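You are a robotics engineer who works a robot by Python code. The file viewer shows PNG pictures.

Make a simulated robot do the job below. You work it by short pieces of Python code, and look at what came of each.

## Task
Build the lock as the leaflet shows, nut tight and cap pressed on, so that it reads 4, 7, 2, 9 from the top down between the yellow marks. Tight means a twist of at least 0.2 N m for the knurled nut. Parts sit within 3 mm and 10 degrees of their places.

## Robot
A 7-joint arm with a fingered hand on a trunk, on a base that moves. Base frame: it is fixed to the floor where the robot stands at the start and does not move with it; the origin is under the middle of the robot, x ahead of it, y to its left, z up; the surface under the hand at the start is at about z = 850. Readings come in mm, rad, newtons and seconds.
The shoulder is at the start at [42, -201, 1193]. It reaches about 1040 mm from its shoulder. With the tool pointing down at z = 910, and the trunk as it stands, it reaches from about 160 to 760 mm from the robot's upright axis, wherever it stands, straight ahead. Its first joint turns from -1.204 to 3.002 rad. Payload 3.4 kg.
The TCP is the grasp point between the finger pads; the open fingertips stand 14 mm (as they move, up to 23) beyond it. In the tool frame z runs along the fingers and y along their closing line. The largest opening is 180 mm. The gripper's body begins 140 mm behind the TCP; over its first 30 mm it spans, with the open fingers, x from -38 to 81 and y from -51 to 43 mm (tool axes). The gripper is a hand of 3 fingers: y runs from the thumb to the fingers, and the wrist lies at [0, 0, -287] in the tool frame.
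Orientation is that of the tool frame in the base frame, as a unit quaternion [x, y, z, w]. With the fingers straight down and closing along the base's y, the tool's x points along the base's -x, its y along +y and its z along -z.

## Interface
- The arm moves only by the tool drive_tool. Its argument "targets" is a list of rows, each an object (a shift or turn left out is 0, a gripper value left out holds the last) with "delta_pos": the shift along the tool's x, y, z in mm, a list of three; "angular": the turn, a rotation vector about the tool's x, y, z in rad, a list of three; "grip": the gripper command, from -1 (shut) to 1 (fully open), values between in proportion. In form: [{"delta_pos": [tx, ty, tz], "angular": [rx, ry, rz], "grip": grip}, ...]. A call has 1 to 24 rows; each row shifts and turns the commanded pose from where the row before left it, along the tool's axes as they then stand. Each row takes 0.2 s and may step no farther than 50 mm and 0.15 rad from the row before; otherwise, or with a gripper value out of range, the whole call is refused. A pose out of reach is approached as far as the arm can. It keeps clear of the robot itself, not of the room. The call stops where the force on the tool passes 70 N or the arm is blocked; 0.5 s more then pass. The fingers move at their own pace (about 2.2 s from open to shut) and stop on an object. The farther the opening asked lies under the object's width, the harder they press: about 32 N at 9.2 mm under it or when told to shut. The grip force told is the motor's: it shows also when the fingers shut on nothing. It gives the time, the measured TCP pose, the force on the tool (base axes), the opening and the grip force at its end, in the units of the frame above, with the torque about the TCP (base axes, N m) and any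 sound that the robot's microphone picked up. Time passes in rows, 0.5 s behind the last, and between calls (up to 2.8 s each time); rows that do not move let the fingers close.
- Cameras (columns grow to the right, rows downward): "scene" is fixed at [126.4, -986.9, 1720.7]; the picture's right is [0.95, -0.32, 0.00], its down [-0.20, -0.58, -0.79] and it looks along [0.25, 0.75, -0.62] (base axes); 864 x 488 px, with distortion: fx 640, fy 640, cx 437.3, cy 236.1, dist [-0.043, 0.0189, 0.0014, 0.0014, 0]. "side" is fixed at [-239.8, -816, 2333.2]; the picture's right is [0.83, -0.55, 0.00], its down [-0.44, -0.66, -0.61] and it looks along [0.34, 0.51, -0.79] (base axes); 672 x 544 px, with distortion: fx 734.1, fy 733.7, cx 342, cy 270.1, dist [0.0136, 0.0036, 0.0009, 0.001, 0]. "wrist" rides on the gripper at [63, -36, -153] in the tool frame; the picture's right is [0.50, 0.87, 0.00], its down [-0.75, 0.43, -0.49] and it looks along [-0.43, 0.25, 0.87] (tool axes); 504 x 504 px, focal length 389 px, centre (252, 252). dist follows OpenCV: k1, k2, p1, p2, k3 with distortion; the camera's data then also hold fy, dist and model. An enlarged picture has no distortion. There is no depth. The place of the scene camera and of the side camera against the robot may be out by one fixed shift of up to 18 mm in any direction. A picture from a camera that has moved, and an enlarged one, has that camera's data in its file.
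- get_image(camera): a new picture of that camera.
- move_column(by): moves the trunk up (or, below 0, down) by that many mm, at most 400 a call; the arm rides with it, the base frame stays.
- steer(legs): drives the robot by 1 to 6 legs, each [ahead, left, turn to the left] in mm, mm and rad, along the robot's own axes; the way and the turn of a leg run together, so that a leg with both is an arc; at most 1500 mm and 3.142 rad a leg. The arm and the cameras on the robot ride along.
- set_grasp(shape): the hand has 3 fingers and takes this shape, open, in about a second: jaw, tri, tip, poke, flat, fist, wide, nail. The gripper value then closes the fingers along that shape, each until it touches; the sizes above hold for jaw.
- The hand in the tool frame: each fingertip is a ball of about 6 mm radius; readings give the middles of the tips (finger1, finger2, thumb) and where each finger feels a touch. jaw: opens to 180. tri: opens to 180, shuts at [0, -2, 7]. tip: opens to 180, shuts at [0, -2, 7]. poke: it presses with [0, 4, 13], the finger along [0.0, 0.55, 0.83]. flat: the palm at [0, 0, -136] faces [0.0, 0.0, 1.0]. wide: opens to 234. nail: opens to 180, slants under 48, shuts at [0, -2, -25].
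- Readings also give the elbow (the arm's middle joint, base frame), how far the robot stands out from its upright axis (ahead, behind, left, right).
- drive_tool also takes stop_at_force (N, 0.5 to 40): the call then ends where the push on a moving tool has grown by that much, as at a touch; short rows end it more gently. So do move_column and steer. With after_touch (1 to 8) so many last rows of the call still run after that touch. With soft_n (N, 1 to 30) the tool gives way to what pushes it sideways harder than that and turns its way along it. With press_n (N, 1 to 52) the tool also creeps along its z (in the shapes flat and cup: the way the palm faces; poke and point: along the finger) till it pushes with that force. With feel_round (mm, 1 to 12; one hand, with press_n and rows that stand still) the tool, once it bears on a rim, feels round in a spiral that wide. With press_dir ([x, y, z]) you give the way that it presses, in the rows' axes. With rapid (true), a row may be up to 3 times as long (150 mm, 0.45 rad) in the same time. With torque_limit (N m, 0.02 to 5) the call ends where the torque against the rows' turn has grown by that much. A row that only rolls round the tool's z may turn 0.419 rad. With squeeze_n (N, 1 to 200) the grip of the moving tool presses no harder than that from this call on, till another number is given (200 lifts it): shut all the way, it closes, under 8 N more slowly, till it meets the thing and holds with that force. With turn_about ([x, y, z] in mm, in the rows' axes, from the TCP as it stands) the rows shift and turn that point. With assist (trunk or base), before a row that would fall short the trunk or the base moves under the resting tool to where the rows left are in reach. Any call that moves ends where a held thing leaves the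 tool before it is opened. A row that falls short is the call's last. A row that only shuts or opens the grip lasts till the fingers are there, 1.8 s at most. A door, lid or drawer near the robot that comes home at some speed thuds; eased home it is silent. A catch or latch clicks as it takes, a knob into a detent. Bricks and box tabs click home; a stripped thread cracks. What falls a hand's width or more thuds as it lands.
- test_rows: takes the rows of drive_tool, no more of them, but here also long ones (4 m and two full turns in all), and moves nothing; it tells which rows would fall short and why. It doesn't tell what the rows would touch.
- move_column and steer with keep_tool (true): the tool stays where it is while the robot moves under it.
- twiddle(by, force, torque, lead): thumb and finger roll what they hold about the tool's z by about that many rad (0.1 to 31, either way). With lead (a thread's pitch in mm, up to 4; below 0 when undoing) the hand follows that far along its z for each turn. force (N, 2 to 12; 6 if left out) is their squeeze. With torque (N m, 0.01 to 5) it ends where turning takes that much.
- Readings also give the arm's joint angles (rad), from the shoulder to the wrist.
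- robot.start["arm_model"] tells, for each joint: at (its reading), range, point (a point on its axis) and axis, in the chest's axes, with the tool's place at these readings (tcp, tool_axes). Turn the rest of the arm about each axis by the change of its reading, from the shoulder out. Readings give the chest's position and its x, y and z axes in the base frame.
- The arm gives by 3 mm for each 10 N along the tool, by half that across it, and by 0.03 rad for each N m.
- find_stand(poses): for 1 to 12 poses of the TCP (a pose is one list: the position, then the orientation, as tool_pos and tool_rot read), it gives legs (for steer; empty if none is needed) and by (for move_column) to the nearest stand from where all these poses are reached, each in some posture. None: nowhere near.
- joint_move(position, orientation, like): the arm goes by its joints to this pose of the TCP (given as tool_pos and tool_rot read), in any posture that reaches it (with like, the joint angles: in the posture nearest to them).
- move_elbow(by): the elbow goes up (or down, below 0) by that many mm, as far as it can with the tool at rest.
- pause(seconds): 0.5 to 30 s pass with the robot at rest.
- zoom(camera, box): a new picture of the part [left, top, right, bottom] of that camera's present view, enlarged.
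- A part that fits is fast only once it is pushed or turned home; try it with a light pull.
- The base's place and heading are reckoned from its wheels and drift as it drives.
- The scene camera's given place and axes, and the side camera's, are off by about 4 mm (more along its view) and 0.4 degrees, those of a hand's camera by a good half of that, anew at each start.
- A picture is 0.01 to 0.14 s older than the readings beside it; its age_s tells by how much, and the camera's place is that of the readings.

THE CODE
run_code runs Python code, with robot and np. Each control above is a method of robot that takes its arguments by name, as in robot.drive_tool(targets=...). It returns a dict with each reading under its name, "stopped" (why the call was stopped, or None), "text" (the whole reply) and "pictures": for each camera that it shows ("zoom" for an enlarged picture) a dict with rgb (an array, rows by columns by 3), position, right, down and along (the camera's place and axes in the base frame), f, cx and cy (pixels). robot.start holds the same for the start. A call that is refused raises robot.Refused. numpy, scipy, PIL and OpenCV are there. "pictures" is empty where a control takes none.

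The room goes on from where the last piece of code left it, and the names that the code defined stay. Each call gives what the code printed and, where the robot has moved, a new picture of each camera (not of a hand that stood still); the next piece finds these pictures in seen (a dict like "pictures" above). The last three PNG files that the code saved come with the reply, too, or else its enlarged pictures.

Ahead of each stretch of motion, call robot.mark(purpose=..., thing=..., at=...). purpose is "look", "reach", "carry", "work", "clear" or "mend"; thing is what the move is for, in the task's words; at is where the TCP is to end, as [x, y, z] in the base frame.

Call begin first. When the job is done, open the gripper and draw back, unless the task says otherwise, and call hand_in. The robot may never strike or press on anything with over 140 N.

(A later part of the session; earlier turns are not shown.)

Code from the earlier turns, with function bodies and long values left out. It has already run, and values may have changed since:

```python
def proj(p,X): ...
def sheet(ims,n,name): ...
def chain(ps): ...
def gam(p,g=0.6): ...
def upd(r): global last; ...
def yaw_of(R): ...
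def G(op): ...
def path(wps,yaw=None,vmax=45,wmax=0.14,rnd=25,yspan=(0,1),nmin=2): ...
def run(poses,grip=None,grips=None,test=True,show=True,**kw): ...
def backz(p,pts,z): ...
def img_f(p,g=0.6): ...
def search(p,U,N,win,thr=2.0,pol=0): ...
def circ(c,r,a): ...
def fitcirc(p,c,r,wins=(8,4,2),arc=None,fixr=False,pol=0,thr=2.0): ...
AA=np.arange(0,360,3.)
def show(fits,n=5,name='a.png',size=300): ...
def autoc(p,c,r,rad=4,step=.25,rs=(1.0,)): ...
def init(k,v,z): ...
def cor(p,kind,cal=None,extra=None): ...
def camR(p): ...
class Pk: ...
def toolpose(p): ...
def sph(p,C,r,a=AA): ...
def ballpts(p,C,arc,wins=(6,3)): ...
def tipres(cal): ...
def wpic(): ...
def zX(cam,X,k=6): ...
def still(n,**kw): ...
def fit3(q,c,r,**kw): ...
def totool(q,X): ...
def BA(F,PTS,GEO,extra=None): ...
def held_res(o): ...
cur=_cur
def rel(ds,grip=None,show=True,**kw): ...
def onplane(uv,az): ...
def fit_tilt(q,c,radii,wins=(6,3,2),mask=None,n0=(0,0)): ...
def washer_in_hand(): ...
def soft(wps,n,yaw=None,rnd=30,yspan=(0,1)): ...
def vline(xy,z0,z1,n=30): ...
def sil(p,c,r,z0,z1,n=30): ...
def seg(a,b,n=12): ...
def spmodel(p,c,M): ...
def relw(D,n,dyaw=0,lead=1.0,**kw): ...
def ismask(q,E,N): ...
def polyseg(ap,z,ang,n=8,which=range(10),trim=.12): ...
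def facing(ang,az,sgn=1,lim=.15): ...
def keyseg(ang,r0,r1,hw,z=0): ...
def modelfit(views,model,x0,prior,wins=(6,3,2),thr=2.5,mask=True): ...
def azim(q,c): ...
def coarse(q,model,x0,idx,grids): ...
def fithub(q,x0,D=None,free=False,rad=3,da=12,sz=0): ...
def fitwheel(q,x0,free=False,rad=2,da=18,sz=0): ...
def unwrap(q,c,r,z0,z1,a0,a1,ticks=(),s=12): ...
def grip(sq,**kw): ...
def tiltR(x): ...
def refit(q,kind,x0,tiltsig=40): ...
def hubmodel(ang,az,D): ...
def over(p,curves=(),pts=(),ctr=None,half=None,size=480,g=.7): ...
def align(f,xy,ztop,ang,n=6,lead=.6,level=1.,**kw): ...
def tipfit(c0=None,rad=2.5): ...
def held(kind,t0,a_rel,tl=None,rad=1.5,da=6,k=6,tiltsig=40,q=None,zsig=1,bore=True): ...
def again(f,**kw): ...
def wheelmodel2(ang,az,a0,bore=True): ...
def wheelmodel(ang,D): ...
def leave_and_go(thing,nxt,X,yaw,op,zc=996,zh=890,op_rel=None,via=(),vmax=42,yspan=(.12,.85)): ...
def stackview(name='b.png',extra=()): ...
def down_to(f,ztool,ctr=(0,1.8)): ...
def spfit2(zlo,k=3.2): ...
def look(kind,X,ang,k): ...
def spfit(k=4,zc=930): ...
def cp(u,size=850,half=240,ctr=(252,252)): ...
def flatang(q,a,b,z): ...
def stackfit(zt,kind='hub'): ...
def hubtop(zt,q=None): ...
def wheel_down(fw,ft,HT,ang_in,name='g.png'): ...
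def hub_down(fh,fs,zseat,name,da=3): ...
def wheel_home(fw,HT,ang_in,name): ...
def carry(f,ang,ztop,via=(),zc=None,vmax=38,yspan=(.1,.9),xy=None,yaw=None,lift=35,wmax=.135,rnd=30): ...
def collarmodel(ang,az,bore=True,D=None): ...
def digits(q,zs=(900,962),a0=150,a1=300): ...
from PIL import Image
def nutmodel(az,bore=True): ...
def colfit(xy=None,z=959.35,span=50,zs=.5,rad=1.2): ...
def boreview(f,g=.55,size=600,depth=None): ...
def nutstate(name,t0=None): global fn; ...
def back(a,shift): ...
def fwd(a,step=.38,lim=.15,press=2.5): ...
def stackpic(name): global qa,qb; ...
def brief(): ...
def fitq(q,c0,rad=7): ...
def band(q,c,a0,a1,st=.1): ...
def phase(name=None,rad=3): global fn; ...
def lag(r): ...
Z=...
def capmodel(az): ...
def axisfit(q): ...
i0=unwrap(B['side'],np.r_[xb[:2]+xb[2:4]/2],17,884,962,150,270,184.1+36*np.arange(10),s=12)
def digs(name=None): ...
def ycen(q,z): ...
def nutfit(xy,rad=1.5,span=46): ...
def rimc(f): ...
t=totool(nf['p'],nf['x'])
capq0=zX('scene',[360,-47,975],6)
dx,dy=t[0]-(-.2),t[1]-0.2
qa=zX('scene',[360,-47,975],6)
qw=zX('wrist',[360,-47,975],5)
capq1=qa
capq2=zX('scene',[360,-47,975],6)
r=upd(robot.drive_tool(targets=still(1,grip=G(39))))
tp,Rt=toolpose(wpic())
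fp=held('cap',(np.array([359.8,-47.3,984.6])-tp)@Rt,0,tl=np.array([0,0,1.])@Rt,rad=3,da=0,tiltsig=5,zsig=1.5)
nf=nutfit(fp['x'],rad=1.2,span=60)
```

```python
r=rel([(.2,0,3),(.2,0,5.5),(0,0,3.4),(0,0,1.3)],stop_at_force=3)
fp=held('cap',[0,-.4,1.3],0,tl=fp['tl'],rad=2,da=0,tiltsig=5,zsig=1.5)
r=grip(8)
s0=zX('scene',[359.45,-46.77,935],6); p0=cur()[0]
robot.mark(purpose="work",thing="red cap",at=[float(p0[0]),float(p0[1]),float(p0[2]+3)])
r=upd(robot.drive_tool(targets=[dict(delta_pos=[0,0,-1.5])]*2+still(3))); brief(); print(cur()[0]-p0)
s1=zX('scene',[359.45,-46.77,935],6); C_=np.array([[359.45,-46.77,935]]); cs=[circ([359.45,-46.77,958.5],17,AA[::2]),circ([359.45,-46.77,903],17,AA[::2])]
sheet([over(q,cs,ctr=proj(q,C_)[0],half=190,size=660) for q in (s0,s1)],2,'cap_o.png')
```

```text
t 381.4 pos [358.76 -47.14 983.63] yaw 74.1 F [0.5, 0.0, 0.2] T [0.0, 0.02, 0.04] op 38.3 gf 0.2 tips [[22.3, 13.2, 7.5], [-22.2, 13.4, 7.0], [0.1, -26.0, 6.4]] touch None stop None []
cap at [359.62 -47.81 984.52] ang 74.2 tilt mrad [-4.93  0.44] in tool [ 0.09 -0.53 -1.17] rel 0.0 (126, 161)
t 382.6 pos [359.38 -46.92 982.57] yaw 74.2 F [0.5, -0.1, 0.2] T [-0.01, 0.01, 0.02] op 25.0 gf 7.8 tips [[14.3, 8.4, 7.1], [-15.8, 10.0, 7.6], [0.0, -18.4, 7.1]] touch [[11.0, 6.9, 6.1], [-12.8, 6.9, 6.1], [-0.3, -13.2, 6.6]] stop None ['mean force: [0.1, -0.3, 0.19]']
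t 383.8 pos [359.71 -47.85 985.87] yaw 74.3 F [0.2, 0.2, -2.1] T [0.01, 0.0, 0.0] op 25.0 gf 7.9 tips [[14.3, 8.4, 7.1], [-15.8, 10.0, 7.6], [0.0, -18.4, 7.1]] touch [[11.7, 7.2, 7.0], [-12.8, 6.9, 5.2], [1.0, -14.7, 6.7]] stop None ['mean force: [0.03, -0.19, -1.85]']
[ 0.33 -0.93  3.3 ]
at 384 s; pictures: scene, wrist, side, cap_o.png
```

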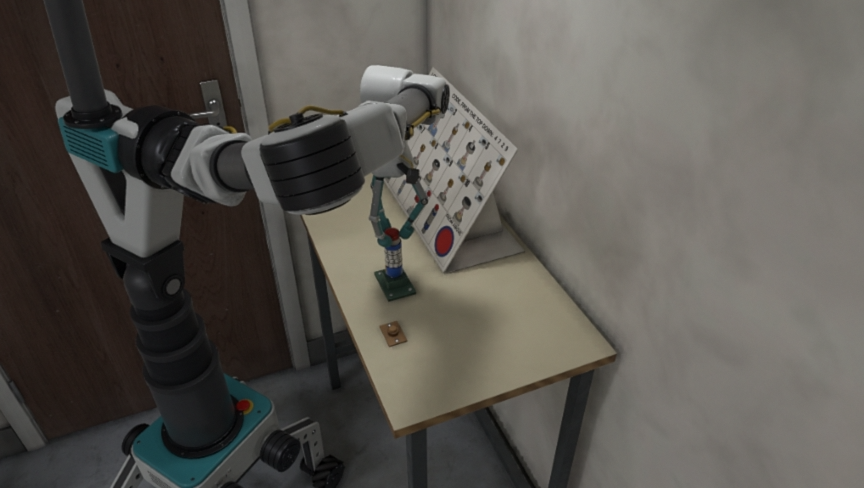

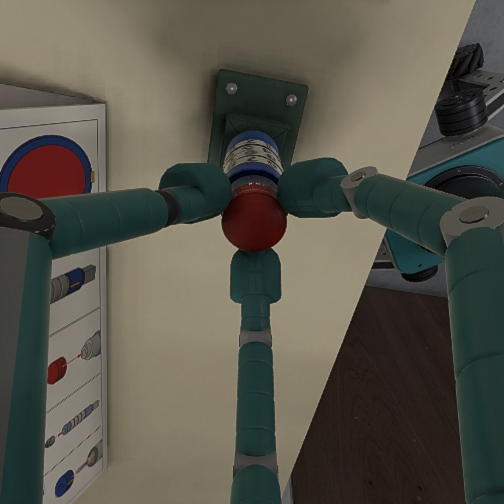

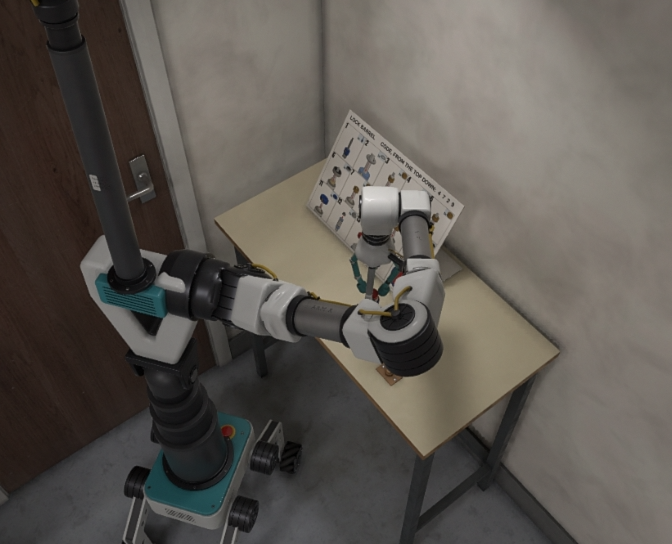

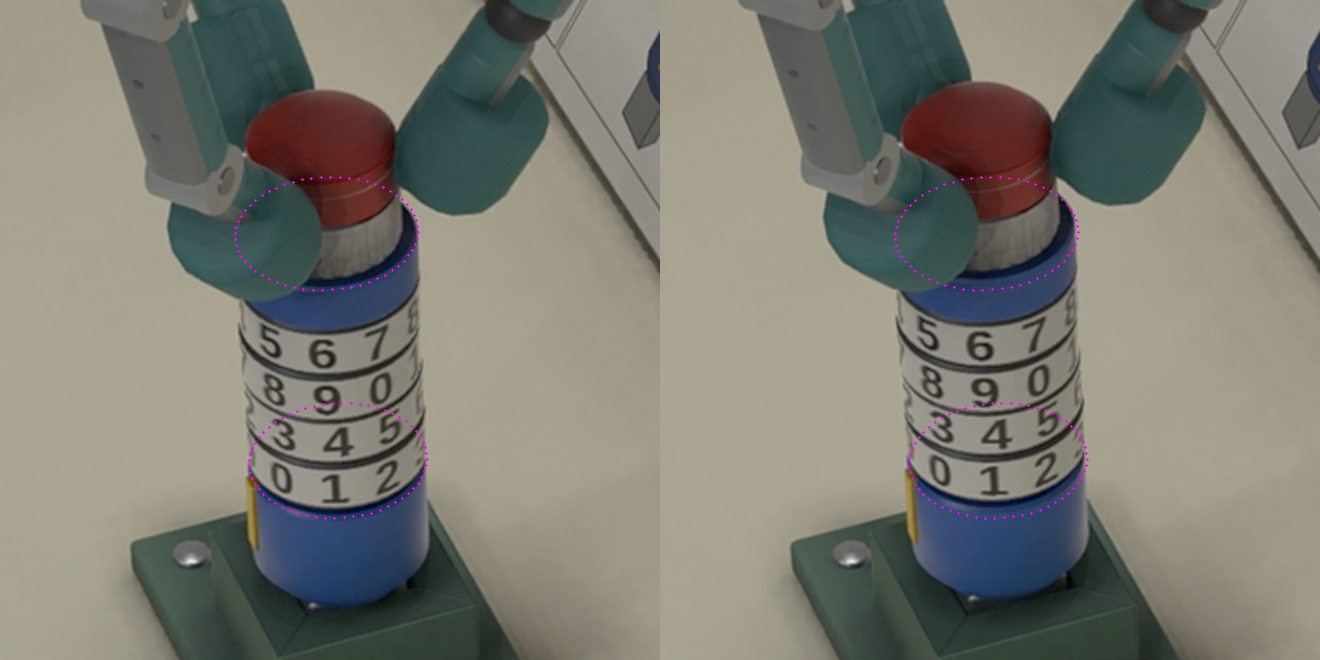

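```python
robot.mark(purpose="work",thing="red cap",at=[float(p0[0]),float(p0[1]),float(p0[2])])
r=rel([(0,0,1.8),(0,0,1.8)]); 
robot.mark(purpose="clear",thing="red cap",at=[340,-170,1090])
r=upd(robot.drive_tool(targets=still(1,grip=G(46)))); brief()
p,R=cur()
P=path([[p[0],p[1],1040],[345,-120,1075],[340,-190,1085]],74,vmax=38,rnd=30); gs=[None]*len(P); gs[3]=G(80)
r=run(P,grips=gs)
qd3=zX('side',[359.45,-46.77,940],6); qs4=zX('scene',[359.45,-46.77,935],6)
sheet([over(qs4,cs,ctr=proj(qs4,C_)[0],half=190,size=660),over(qd3,[],ctr=proj(qd3,C_)[0],half=140,size=660)],2,'end_a.png')
```

```text
t 384.6 pos [359.43 -48.2  984.69] yaw 74.2 F [0.4, -0.7, -0.1] T [0.04, 0.0, 0.02] op 24.4 gf 7.8 tips [[14.3, 8.4, 7.1], [-16.0, 8.1, 7.0], [0.0, -18.4, 7.1]] touch [[11.0, 6.8, 6.3], [-12.8, 7.4, 6.0], [0.1, -13.9, 7.0]] stop None []
t 386.0 pos [359.4  -48.29 985.2 ] yaw 74.2 F [-0.3, -0.2, -0.5] T [-0.03, 0.02, 0.0] op 45.9 gf 0.1 tips [[25.0, 14.6, 6.4], [-25.3, 14.5, 7.8], [-0.8, -29.9, 7.1]] touch None stop None ['mean force: [0.0, -0.02, -0.22]']
t 388.2 pos [ 339.06 -189.53 1083.39] yaw 73.7 F [0.3, -0.3, -0.4] T [0.02, -0.01, 0.03] op 79.1 gf 0.1 tips [[39.9, 23.2, 7.1], [-39.7, 22.7, 8.3], [-0.4, -46.1, 6.4]] touch None stop None []
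at 388 s; pictures: scene, wrist, side, end_a.png
```

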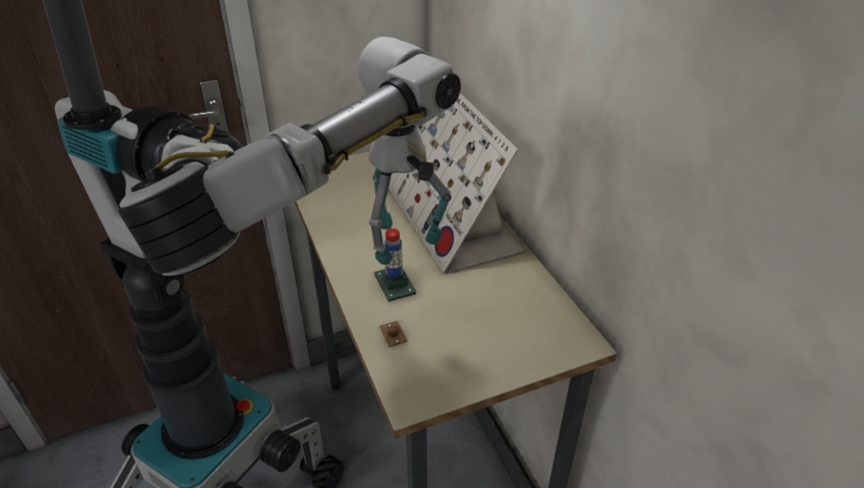

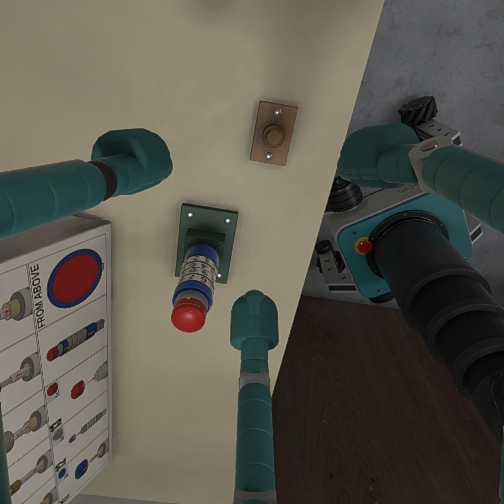

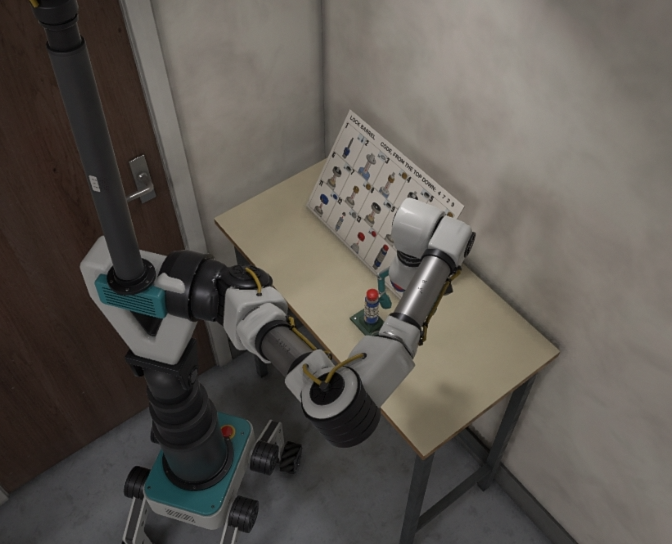

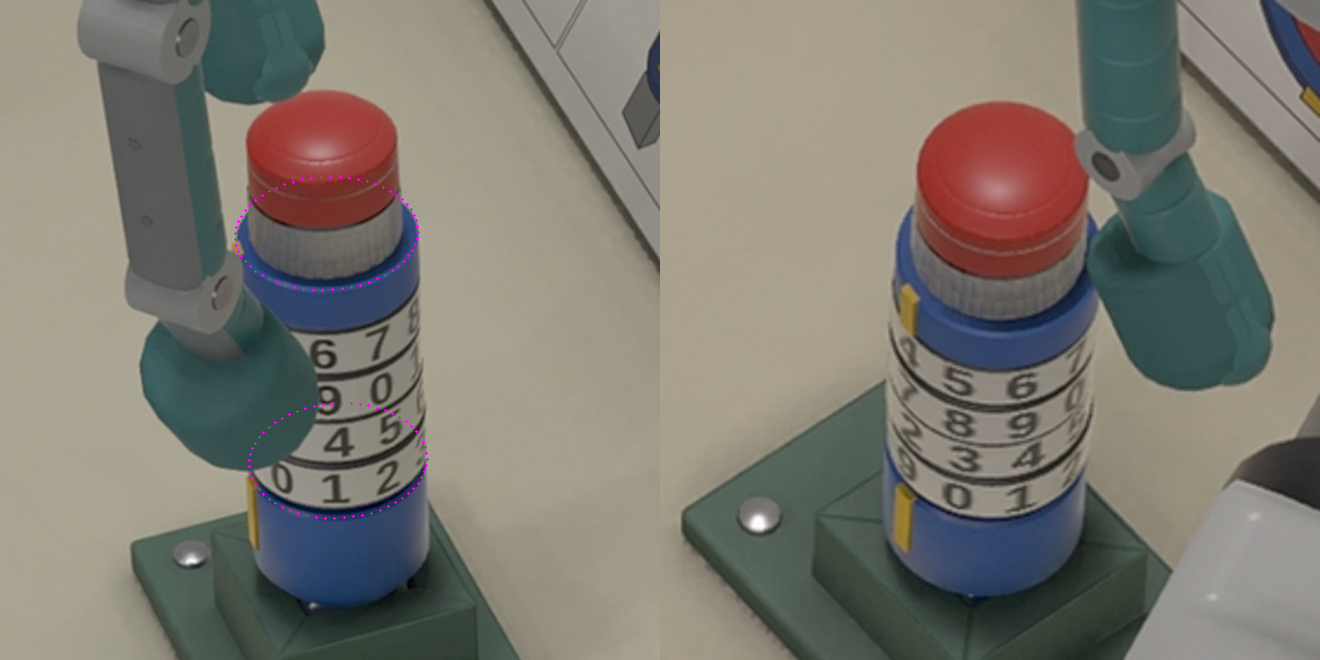

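```python
xd=axisfit(qd3)
i3=unwrap(qd3,np.r_[xd[:2]+xd[2:4]/2],17,884,962,150,270,184.1+36*np.arange(10),s=12)
sheet([i0,i3],2,'dig_end.png')
ql=Z('wrist',[10,310,130,430]); Image.fromarray(gam(ql,.6)['rgb']).rotate(-90).resize((760,760),Image.BICUBIC).save('leaf_end.png')
qw=zX('wrist',[359.5,-47,950],4); Image.fromarray(gam(qw,.6)['rgb']).rotate(180).resize((760,760),Image.BICUBIC).save('wrist_end.png')
```

```text
[360.41 -45.69   0.17  -0.13   0.23] (76, 104)
at 388 s; pictures: dig_end.png, leaf_end.png, wrist_end.png
```

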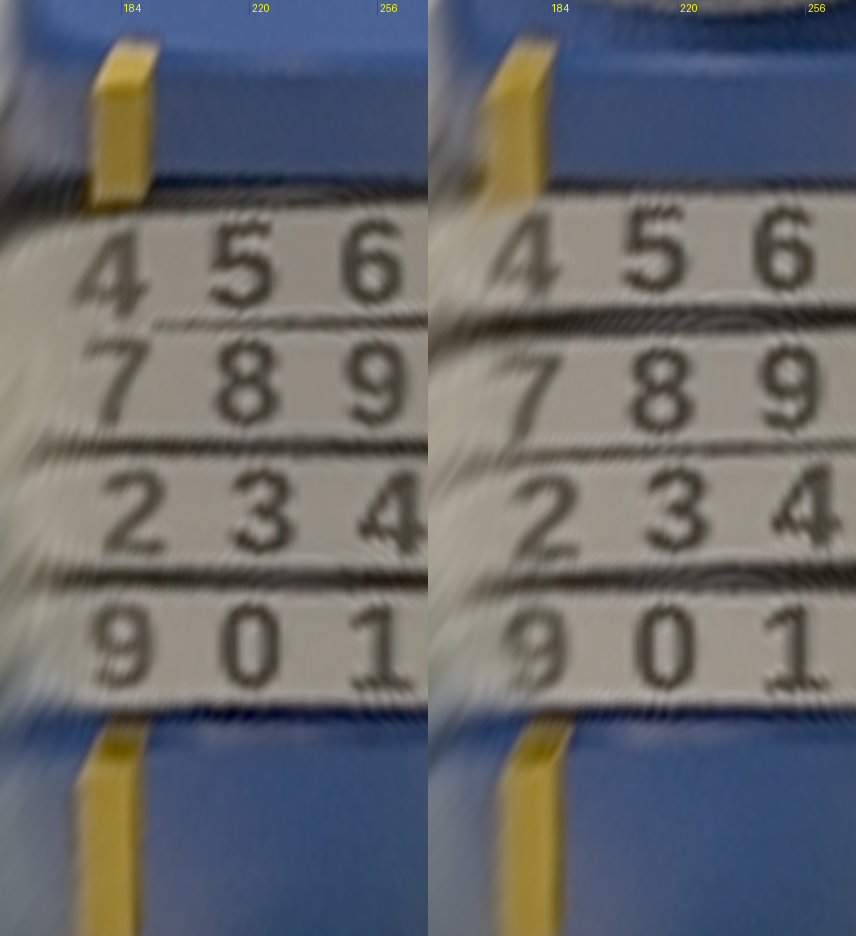

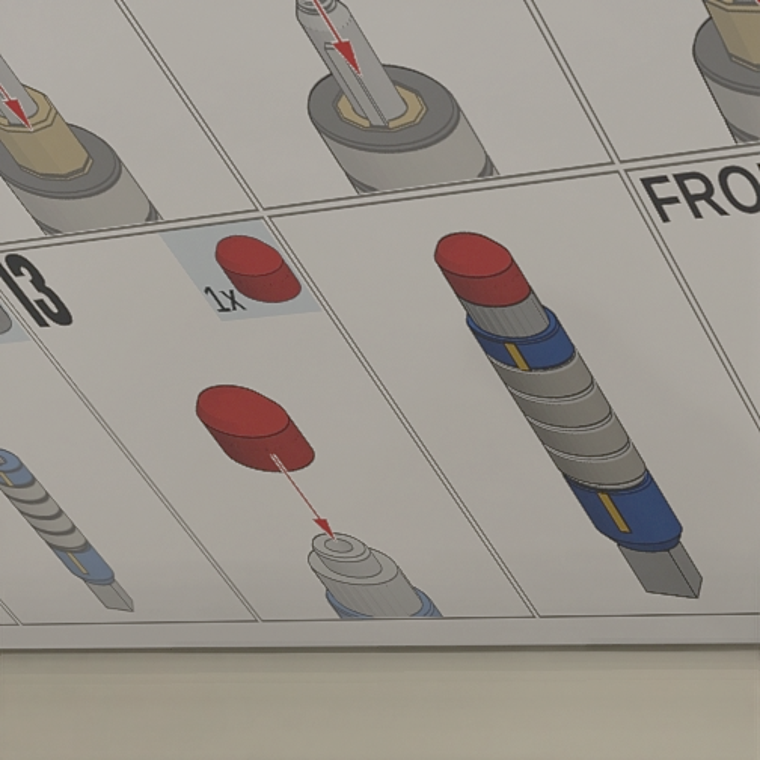

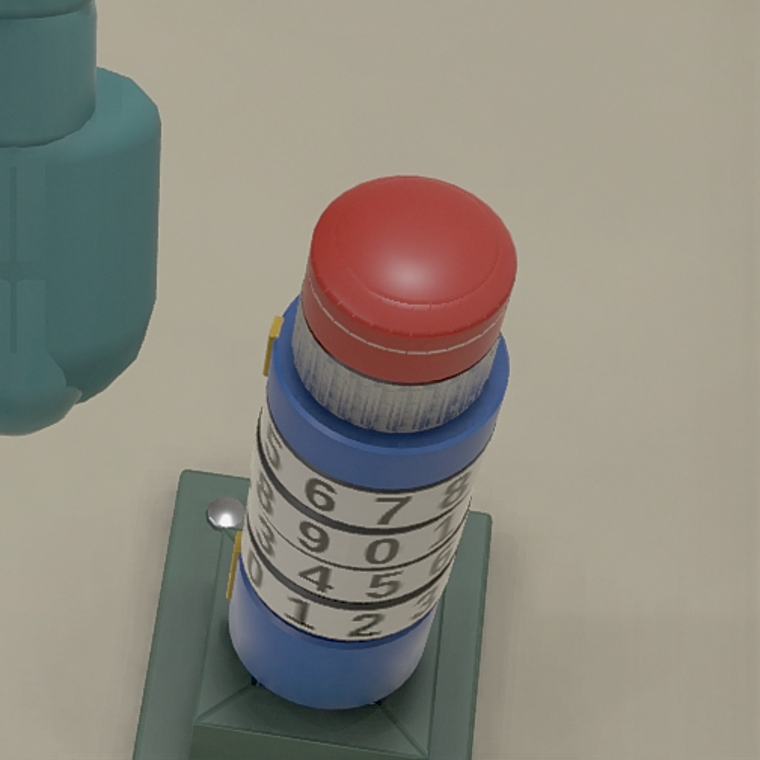

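Request:
hand_in()

```text
Handed in.
```

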